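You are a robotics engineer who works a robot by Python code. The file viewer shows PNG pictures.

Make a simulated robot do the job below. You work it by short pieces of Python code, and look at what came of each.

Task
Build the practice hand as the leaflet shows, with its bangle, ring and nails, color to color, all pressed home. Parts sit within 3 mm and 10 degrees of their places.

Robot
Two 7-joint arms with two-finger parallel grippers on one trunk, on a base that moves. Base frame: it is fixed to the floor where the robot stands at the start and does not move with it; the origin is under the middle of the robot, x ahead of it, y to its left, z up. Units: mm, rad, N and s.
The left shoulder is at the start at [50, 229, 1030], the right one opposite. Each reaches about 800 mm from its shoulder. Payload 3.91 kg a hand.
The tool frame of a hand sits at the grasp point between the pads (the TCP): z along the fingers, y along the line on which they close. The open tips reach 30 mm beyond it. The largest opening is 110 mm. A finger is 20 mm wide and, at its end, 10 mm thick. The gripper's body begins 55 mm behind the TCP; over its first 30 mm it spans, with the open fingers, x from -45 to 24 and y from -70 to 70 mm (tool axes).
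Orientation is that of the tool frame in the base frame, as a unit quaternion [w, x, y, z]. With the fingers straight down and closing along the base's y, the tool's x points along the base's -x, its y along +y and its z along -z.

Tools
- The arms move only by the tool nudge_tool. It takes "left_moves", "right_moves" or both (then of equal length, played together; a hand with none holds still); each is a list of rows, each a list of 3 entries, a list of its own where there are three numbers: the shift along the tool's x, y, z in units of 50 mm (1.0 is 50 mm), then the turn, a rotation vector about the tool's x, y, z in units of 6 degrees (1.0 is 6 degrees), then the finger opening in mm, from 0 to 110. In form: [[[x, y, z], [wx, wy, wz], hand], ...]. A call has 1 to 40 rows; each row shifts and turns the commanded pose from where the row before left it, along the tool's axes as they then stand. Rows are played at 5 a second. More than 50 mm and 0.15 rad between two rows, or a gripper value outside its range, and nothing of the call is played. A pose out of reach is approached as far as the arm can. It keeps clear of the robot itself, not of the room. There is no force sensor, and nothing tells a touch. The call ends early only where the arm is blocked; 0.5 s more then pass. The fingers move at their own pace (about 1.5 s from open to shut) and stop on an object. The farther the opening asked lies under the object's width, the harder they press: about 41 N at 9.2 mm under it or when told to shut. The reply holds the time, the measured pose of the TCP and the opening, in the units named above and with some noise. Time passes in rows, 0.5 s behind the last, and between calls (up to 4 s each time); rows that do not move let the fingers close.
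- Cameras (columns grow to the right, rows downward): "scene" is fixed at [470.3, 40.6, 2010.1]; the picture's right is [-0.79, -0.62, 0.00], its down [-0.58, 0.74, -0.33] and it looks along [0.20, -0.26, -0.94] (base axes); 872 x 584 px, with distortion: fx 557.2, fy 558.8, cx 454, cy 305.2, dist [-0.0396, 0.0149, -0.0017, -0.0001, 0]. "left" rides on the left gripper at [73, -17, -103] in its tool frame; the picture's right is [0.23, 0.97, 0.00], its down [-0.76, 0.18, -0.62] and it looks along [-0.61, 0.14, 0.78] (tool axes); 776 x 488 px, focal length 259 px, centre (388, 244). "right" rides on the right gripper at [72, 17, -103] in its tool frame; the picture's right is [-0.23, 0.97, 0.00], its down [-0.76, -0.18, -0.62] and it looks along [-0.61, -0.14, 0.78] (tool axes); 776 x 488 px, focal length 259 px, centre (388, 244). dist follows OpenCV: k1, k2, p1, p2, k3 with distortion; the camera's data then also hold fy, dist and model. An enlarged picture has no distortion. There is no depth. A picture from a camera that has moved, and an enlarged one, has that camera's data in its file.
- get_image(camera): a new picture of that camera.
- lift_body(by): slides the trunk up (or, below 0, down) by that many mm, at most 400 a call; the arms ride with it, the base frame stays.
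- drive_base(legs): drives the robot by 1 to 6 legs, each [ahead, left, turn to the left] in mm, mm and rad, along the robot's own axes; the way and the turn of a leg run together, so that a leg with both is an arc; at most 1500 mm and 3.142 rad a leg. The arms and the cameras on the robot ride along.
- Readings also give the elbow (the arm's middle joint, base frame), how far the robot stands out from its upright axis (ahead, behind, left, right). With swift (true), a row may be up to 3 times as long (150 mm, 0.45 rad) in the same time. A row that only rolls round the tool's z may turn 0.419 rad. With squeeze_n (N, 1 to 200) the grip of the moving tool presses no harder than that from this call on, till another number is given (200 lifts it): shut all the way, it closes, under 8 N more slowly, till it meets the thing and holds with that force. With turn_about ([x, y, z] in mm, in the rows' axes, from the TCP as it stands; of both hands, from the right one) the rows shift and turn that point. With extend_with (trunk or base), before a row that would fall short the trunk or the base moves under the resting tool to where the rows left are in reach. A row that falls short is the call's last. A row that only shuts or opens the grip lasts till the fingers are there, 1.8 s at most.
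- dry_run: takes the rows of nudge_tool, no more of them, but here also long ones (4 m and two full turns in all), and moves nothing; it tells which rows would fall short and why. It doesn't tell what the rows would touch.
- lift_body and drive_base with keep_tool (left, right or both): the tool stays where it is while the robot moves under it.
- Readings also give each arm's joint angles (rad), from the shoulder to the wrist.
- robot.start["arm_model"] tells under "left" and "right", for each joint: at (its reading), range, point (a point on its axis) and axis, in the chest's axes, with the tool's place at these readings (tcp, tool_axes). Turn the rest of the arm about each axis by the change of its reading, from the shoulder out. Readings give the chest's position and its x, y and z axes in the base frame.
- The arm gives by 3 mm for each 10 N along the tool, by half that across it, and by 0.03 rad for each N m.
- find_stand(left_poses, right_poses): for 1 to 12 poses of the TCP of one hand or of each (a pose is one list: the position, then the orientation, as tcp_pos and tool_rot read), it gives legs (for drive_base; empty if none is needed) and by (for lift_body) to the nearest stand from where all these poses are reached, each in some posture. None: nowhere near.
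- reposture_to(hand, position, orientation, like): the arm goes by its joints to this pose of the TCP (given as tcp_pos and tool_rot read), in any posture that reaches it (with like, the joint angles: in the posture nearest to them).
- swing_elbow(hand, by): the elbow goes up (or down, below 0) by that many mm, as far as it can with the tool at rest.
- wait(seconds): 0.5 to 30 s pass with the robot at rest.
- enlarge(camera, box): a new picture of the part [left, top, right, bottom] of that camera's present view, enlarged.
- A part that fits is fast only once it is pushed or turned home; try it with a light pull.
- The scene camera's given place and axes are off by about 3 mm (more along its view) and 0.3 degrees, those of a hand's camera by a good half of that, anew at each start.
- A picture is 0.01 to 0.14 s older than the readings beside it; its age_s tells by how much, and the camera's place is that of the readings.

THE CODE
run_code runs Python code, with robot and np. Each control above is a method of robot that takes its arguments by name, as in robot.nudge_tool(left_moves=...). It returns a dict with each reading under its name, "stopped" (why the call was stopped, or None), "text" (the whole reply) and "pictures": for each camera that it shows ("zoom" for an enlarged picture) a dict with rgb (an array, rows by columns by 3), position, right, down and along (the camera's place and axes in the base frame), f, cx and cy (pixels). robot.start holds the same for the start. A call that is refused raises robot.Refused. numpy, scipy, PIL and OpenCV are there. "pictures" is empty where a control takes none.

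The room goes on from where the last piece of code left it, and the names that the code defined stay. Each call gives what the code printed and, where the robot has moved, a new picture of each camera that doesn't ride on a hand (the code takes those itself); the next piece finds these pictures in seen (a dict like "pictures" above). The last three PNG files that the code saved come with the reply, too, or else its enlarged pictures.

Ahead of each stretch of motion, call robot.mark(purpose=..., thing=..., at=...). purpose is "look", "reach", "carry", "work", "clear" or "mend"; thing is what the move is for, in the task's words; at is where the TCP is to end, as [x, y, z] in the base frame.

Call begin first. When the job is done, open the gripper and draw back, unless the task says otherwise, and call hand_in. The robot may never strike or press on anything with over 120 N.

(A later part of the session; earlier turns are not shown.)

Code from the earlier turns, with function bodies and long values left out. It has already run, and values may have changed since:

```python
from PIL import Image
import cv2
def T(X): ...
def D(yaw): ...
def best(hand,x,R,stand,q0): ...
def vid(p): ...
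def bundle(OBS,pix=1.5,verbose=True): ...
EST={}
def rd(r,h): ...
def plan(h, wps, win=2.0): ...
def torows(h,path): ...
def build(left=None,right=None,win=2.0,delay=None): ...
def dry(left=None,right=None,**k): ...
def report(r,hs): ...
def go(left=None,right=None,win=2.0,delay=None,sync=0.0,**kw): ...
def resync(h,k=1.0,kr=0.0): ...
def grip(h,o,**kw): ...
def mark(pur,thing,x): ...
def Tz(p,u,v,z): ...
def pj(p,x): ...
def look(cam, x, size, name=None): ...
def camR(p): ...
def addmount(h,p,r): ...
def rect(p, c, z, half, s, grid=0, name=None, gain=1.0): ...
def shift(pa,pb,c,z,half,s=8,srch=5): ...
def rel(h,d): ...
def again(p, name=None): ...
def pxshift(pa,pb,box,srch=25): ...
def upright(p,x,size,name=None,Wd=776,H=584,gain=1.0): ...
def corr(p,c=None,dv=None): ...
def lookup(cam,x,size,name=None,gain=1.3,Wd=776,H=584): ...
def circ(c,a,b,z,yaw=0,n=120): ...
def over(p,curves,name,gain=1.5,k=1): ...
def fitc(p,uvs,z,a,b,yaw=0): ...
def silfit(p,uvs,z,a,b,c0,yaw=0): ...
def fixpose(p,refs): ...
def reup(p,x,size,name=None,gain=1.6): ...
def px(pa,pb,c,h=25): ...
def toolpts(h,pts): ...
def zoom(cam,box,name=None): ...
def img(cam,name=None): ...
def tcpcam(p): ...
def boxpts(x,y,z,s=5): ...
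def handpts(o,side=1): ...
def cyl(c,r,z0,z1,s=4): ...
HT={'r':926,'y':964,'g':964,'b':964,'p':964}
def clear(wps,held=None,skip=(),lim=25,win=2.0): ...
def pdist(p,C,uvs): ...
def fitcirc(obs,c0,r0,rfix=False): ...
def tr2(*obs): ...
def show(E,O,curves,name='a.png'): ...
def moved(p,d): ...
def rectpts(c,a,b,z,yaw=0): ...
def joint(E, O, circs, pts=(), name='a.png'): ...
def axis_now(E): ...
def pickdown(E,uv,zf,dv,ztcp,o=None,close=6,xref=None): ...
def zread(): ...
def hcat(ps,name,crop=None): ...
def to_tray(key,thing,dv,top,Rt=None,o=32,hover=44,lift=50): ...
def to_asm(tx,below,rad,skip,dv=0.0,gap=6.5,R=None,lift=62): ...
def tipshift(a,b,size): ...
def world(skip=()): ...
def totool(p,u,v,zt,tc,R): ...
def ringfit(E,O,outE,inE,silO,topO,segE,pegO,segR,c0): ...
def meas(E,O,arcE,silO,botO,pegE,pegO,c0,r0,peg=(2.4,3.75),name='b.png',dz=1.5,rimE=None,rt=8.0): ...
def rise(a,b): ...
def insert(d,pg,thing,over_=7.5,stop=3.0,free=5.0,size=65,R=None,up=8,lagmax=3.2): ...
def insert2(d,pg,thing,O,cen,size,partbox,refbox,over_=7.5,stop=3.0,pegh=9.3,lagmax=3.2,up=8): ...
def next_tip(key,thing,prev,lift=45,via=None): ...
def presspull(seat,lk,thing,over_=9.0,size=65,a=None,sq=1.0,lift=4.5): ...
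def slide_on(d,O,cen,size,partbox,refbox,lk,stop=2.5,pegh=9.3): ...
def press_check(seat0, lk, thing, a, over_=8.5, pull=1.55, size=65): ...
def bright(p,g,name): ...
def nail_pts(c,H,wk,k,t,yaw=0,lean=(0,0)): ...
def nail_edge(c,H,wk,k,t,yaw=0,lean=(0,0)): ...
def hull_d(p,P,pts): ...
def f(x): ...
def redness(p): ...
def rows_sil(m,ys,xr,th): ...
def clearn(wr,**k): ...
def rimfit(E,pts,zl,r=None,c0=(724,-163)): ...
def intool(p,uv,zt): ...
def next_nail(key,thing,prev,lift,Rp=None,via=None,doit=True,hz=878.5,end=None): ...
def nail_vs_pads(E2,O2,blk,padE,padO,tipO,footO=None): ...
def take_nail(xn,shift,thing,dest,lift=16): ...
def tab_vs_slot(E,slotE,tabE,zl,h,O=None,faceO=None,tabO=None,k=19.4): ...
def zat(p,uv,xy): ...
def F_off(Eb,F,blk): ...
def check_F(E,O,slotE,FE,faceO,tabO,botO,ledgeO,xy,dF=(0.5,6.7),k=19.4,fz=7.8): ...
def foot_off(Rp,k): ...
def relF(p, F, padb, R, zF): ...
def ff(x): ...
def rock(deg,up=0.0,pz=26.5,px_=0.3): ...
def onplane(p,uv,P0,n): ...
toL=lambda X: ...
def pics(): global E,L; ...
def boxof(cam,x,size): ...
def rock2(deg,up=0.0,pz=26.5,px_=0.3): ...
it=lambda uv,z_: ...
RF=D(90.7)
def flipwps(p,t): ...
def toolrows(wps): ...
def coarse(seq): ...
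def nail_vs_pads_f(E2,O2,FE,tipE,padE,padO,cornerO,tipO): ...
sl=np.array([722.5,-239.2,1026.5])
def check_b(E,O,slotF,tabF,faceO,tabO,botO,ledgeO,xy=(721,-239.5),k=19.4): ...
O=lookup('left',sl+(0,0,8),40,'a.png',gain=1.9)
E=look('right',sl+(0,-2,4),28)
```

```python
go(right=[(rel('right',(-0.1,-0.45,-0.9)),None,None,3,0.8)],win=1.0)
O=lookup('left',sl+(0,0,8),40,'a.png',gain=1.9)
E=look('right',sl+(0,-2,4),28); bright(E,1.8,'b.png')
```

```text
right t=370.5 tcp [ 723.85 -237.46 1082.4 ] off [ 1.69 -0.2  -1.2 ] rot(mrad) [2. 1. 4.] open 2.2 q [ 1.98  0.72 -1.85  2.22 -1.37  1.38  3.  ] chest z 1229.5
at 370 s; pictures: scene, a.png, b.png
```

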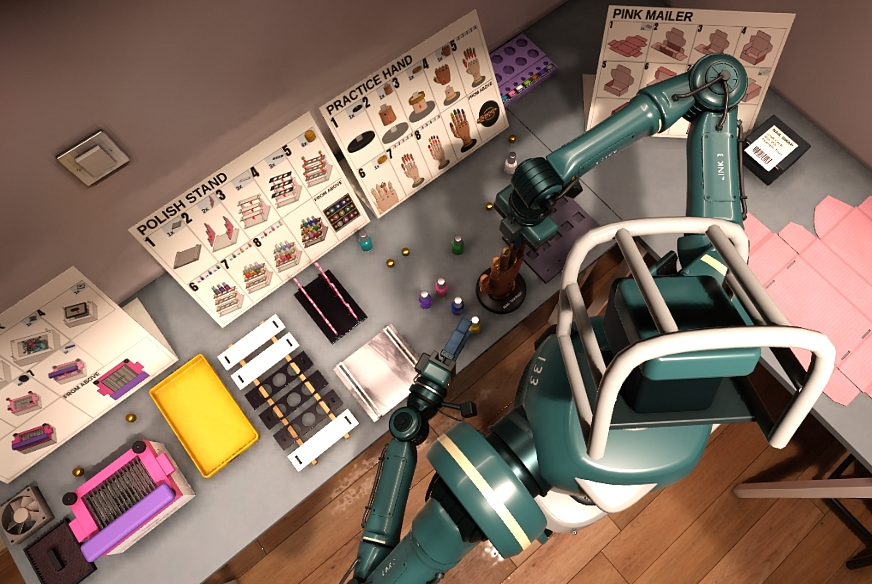

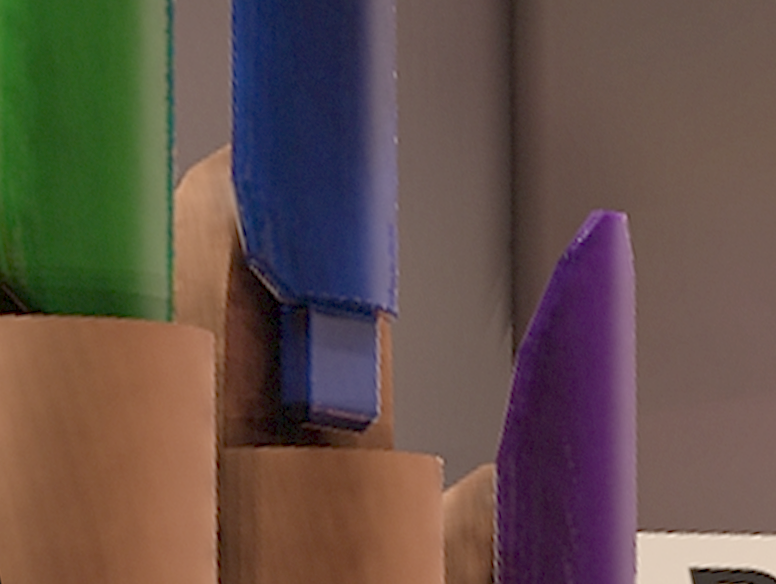

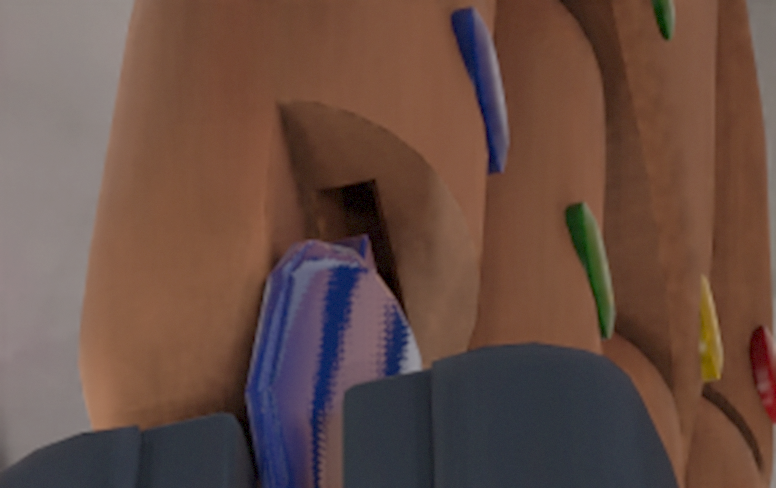

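```python
d,h=check_b(E,O,(375,179),(367,233),(224,392),(282,379),(331,429),(224,448))
```

```text
h 1.42 move [-0.09 -0.75] side view wants 0.53 hand view gives 0.48
at 370 s; pictures: none, as the robot has not moved
```

```python
p0=EST['right'][0].copy(); seat0=p0+(-0.05,-0.3,-(h+6.0)); lk=sl+(0,0,13)
a0=lookup('left',lk,45,gain=1.9)
mark('work','blue nail pressed home',seat0)
go(right=[(p0+(-0.05,-0.3,-0.6),None,None,3,0.7),(p0+(-0.05,-0.3,-5.5),None,None,2)],win=1.0)
a=lookup('left',lk,45,gain=1.9); hcat([a0,a],'a.png',(140,700))
E=look('right',sl+(0,-2,4),28); bright(E,1.8,'b.png')
```

```text
right t=371.7 tcp [ 723.56 -237.52 1079.5 ] off [1.44 0.04 1.4 ] rot(mrad) [-1.  1.  3.] open 2.2 q [ 1.97  0.72 -1.85  2.22 -1.38  1.38  3.  ] chest z 1228.9
at 372 s; pictures: scene, a.png, b.png
```

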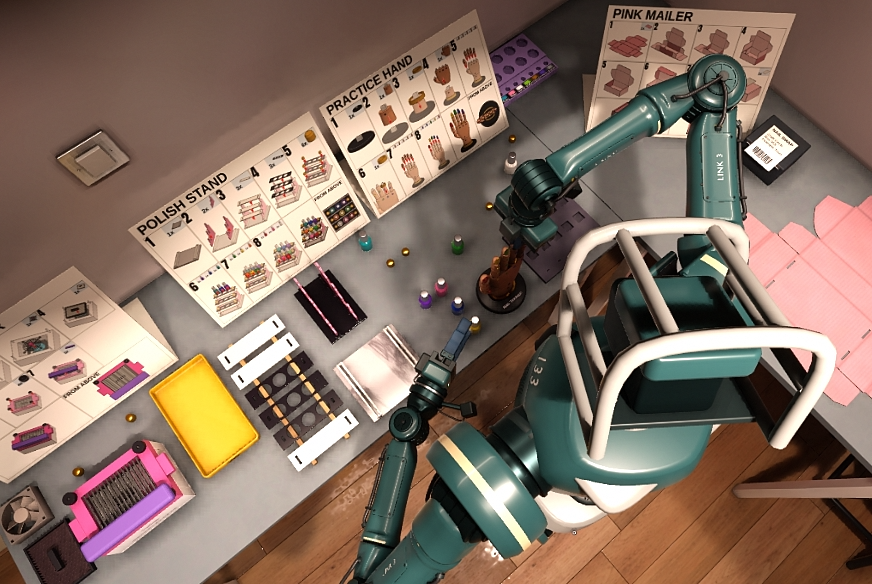

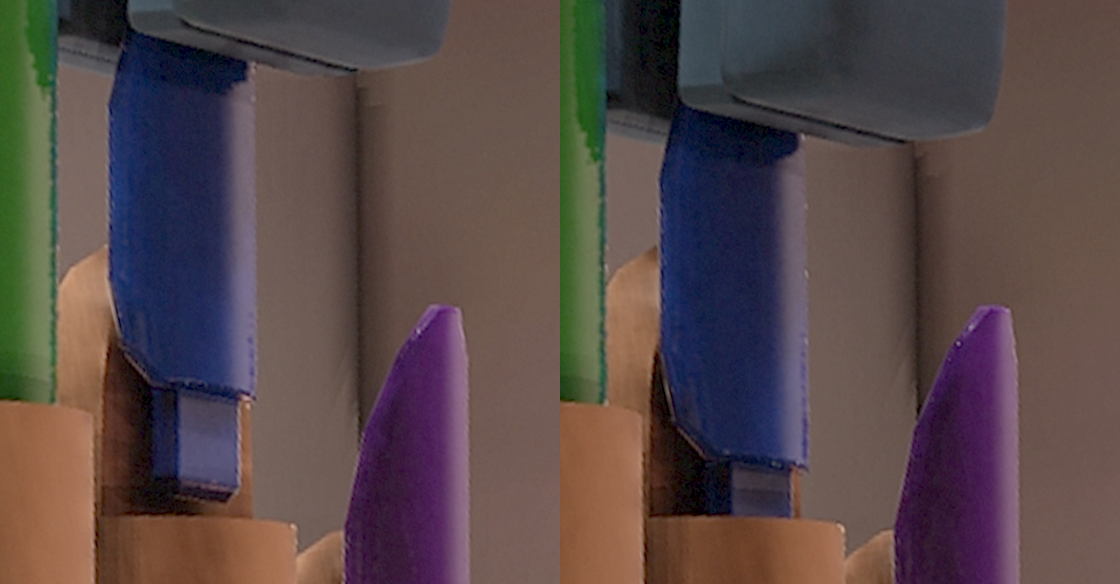

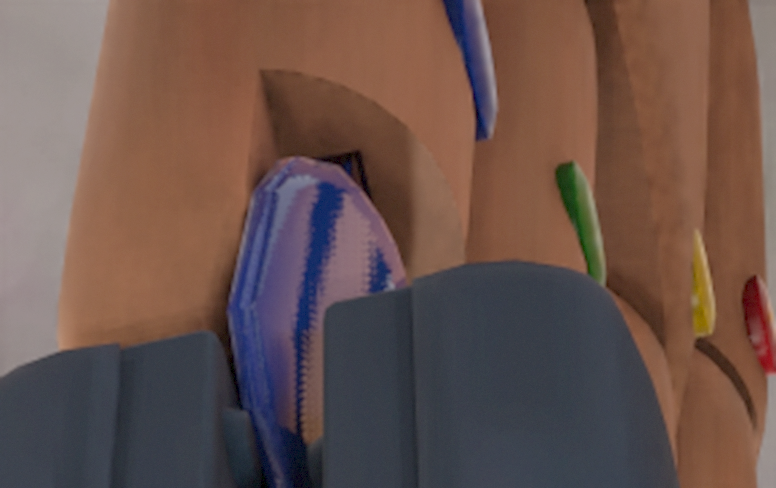

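```python
seat0=seat0+(-0.4,-0.4,0)
b,c=press_check(seat0,lk,'blue nail',a,over_=6.5,pull=1.5,size=45)
print('pads a->b',pxshift(a,b,(330,60,600,150),80),'pads b->c',pxshift(b,c,(330,100,600,210),30),'ledge',pxshift(b,c,(200,440,450,580),30))
```

```text
right t=373.2 tcp [ 723.28 -238.1  1075.9 ] off [ 1.56 -0.14  0.72] rot(mrad) [ 2. -2.  7.] open 2.2 q [ 2.04  0.7  -1.94  2.23 -1.36  1.31  3.  ] chest z 1228.6
right t=373.9 tcp [ 723.69 -238.11 1076.  ] off [ 1.97 -0.15 -1.68] rot(mrad) [-0.  2.  5.] open 2.2 q [ 2.04  0.7  -1.94  2.22 -1.36  1.31  3.  ] chest z 1229.5
pads a->b (array([23.37, 59.11]), 0.96) pads b->c (array([-0.88, -0.24]), 0.98) ledge (array([-1.5 ,  0.84]), 0.99)
at 374 s; pictures: scene, a.png
```

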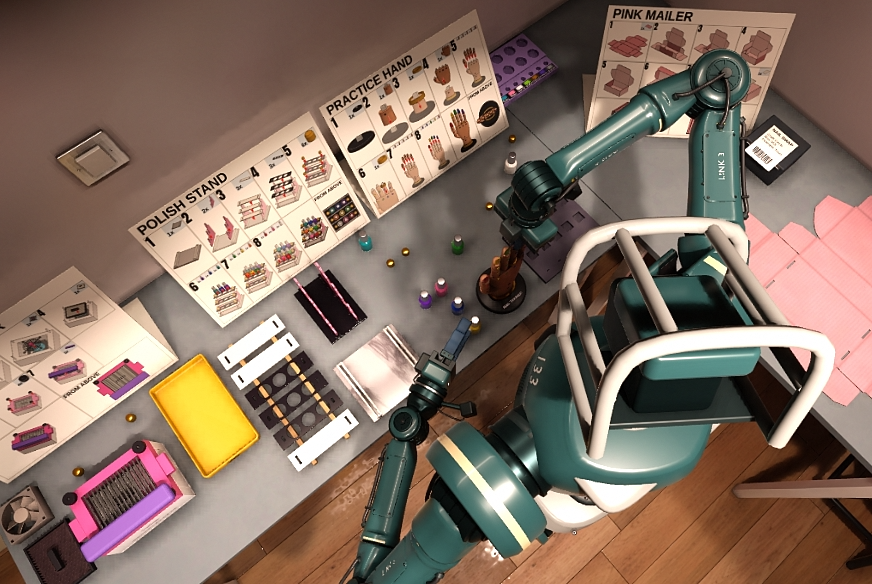

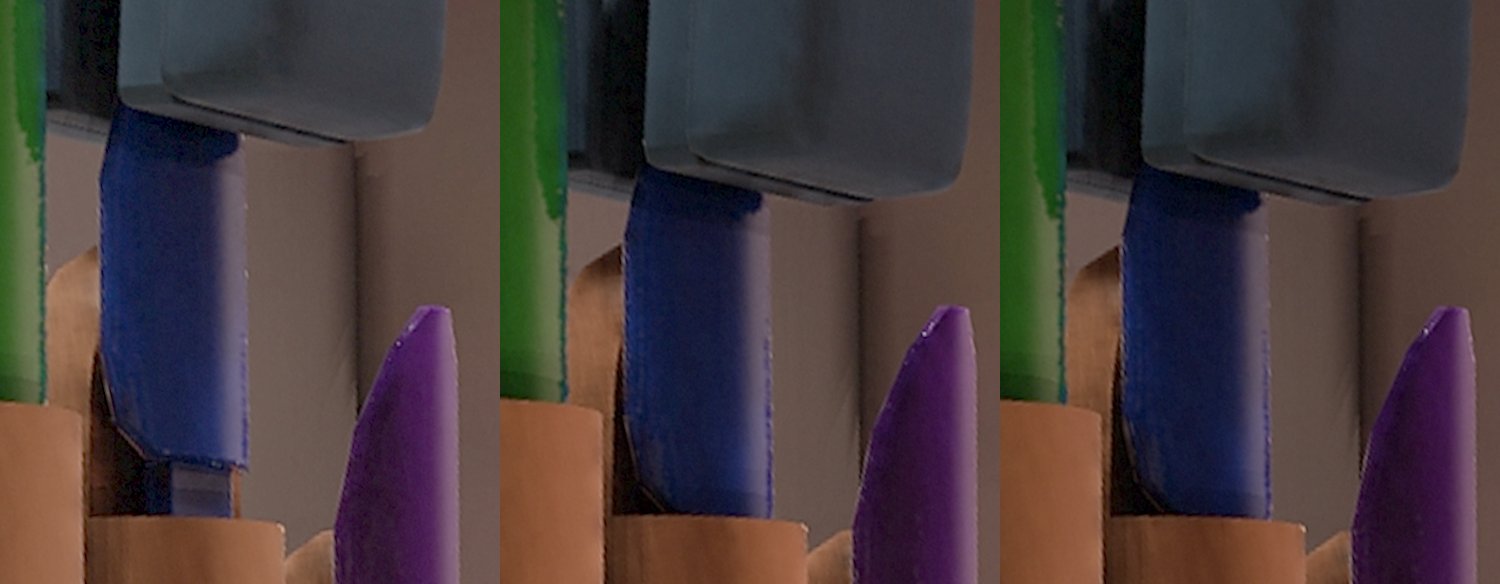

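```python
HT['b']=1058
p=EST['right'][0].copy(); end=np.array([690,-400,1090.])
mark('clear','blue nail',end)
grip('right',14,squeeze_n=200)
wr=[(p+(0,0,36),None,None,24),(np.array([708,-300,1118]),None,80,40),(end,RF,80,36)]
clear(wr,None,lim=25)
go(right=wr)
a=lookup('left',np.array([725,-218,1010]),150,'a.png',gain=1.6)
b=lookup('left',np.array([725,-222,880]),220,'b.png',gain=1.7)
c=look('right',np.array([725,-225,930]),330); bright(c,1.5,'c.png')
```

```text
right t=374.5 tcp [ 724.19 -237.59 1075.7 ] off [ 2.47  0.37 -1.98] rot(mrad) [-0.  2.  5.] open 14.1 q [ 2.04  0.7  -1.94  2.22 -1.36  1.31  3.  ] chest z 1229.7
9 rows; near: {('fingers', 'finger b'): (0.3, 1), ('fingers', 'finger g'): (7.3, 1)}
right t=376.8 tcp [ 690.01 -400.35 1088.5 ] off [ 0.01 -0.35 -1.5 ] rot(mrad) [ 2. -4.  3.] open 79.3 q [ 2.13  1.35 -1.99  2.34 -1.39  1.58  2.52] chest z 1230.9
at 377 s; pictures: scene, a.png, b.png, c.png
```

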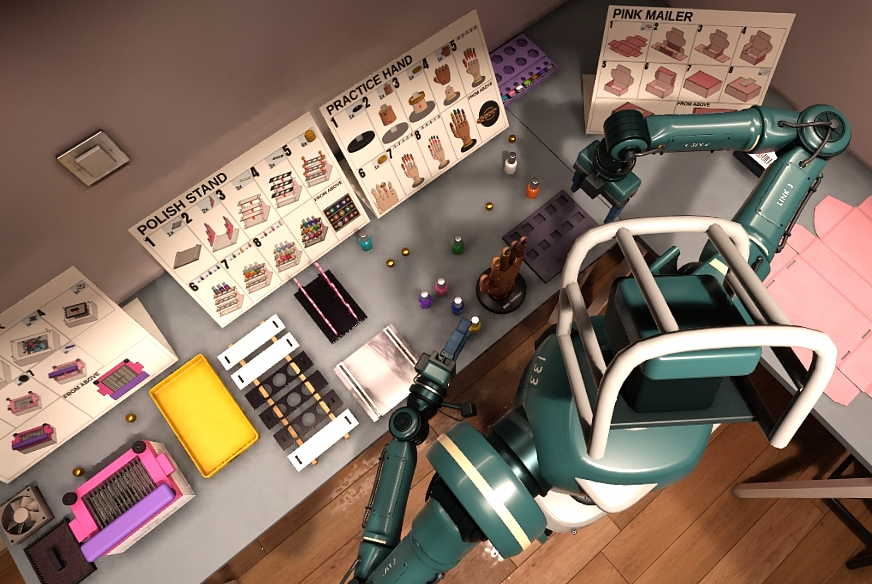

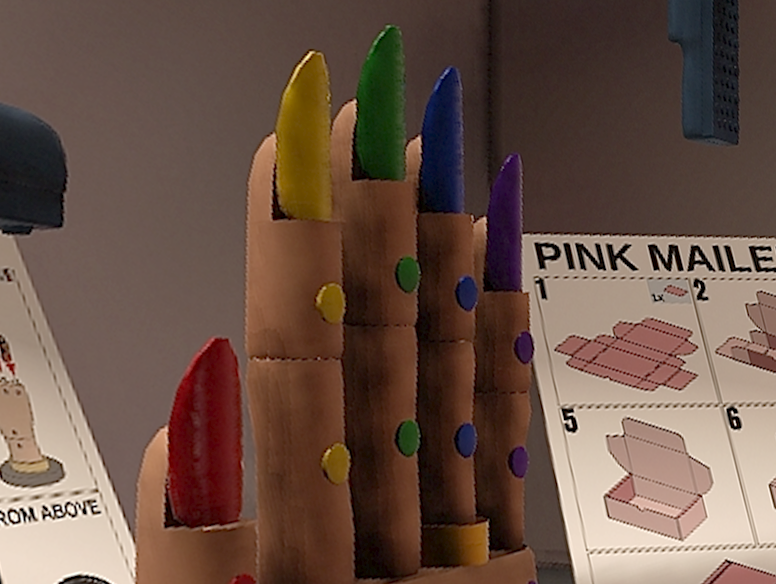

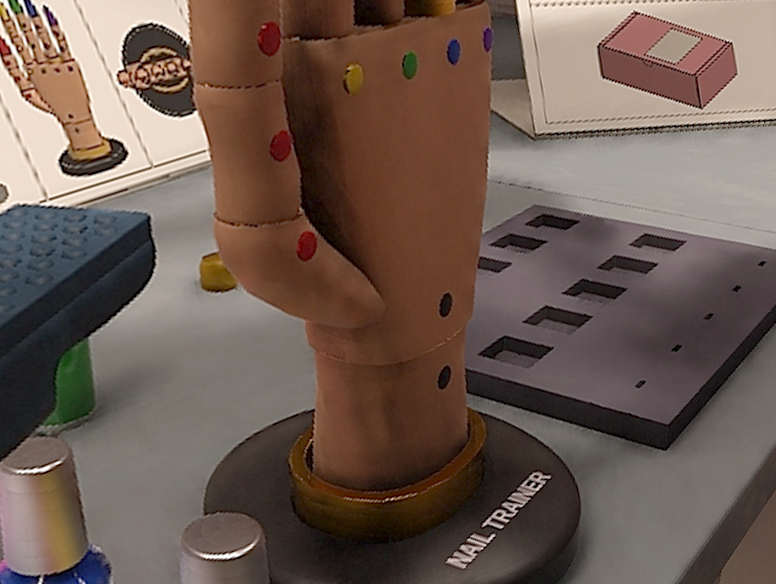

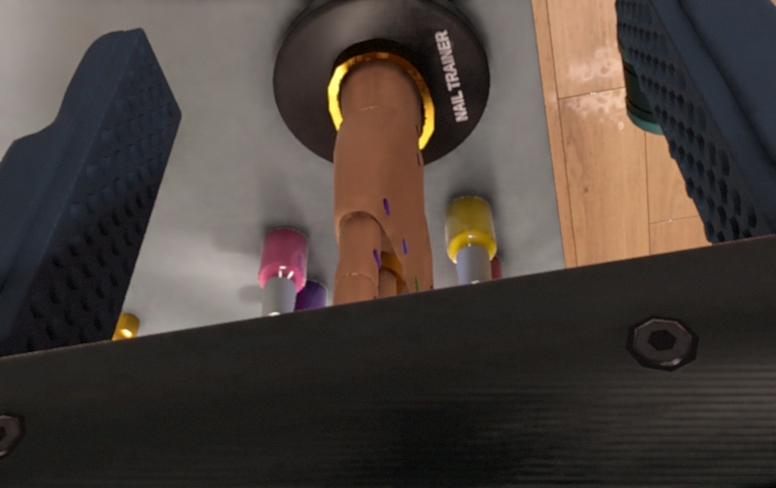

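```python
c=look('right',np.array([725,-228,822]),130); bright(c,1.8,'a.png')
b=lookup('left',np.array([725,-232,962]),75,'b.png',gain=2.0)
s_=zoom('scene',[462,232,542,318]); bright(s_,1.6,'c.png')
```

```text
at 377 s; pictures: a.png, b.png, c.png
```

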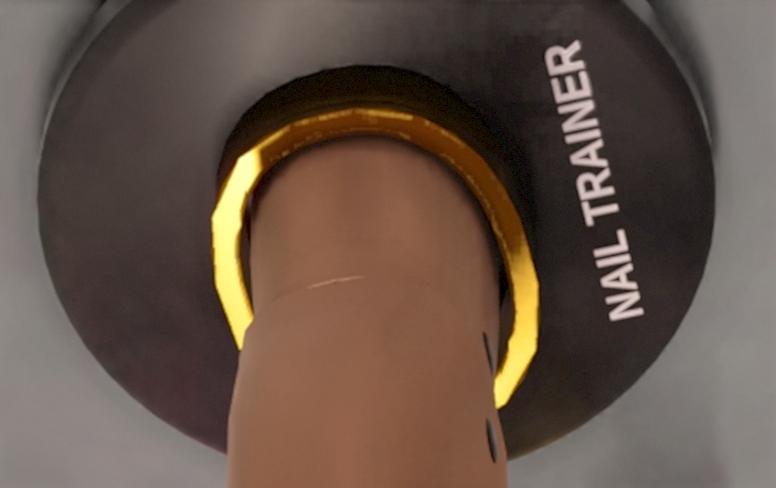

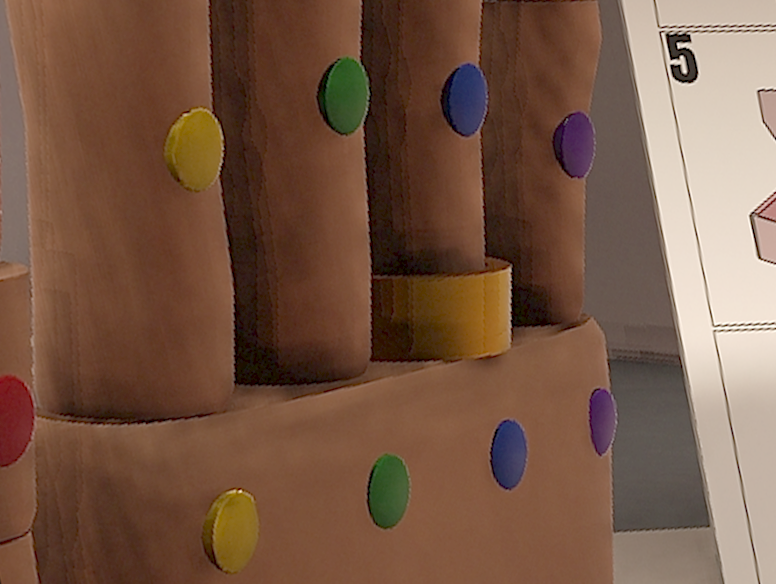

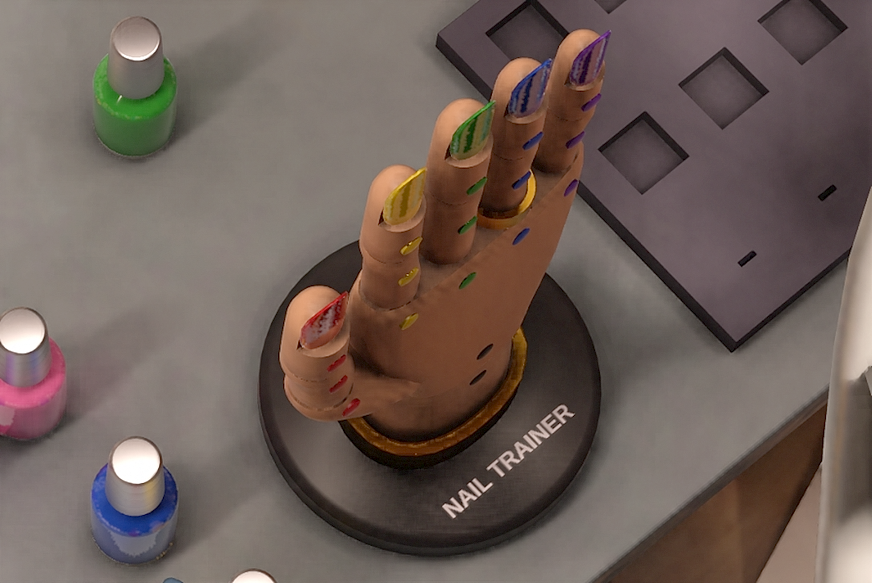

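```python
s0=robot.start['pictures']['scene']['rgb']; s1=img('scene')['rgb']
crop=lambda im:cv2.resize(im[10:500,20:860],None,fx=1.0,fy=1.0)
Image.fromarray(np.vstack([crop(s0),crop(s1)])).save('a.png')
g=lambda im:cv2.resize(im[130:360,340:640],None,fx=2.5,fy=2.5,interpolation=cv2.INTER_CUBIC)
Image.fromarray(np.hstack([g(s0),g(s1)])).save('b.png')
f1=lookup('left',np.array([724,-222,1020]),85,'c.png',gain=1.8)
```

```text
at 377 s; pictures: a.png, b.png, c.png
```

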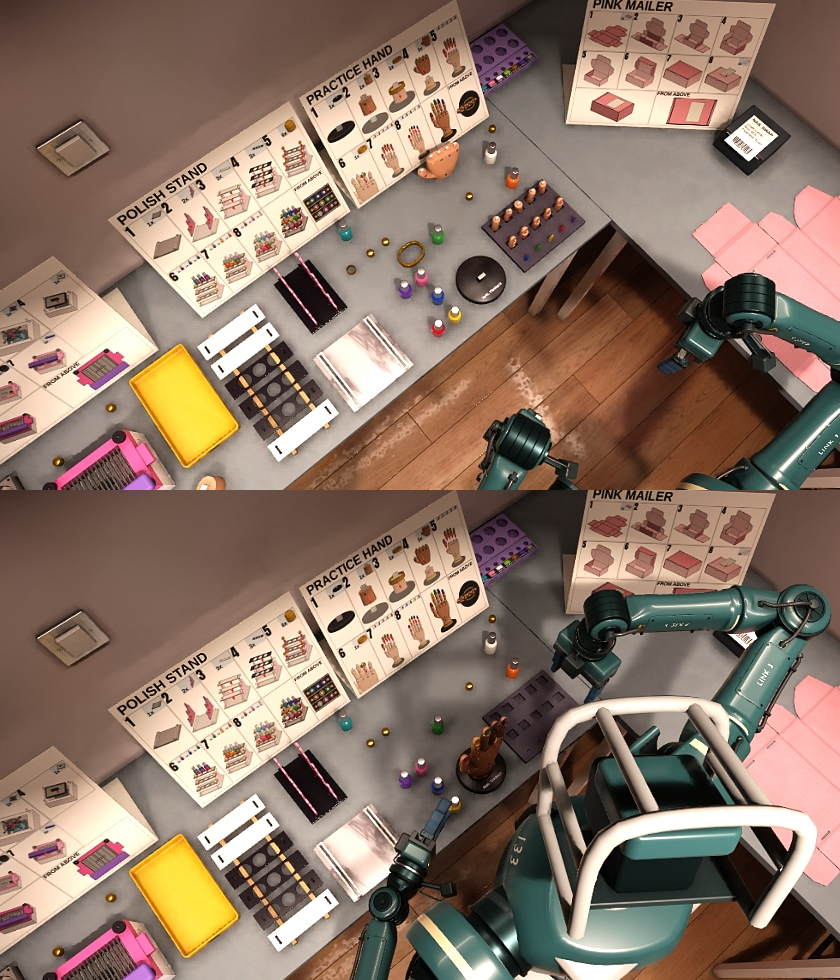

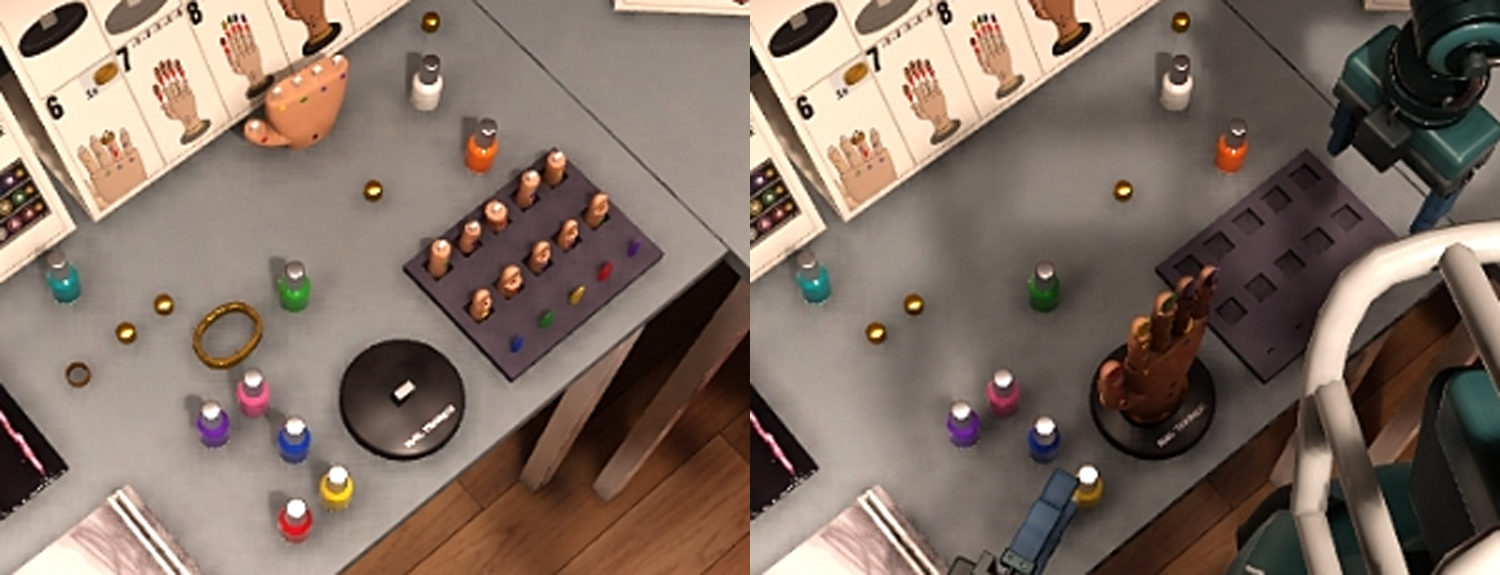

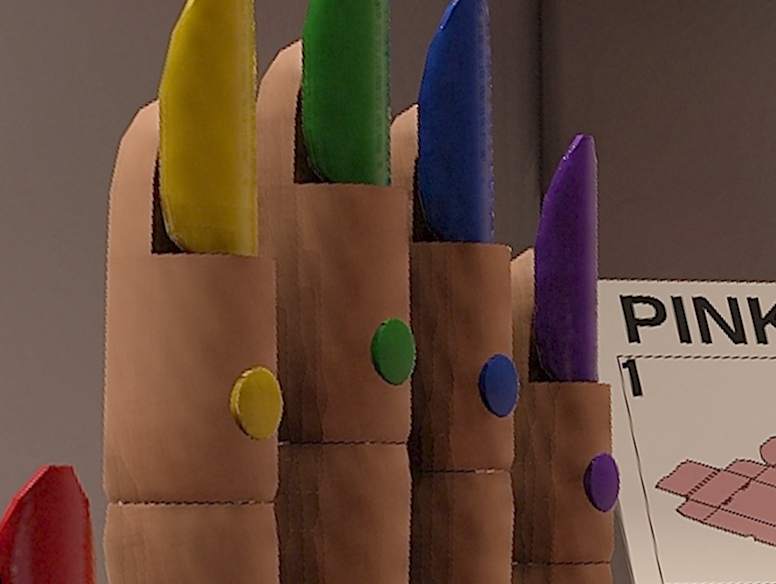

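Request:
hand_in()

```text
Handed in.
```

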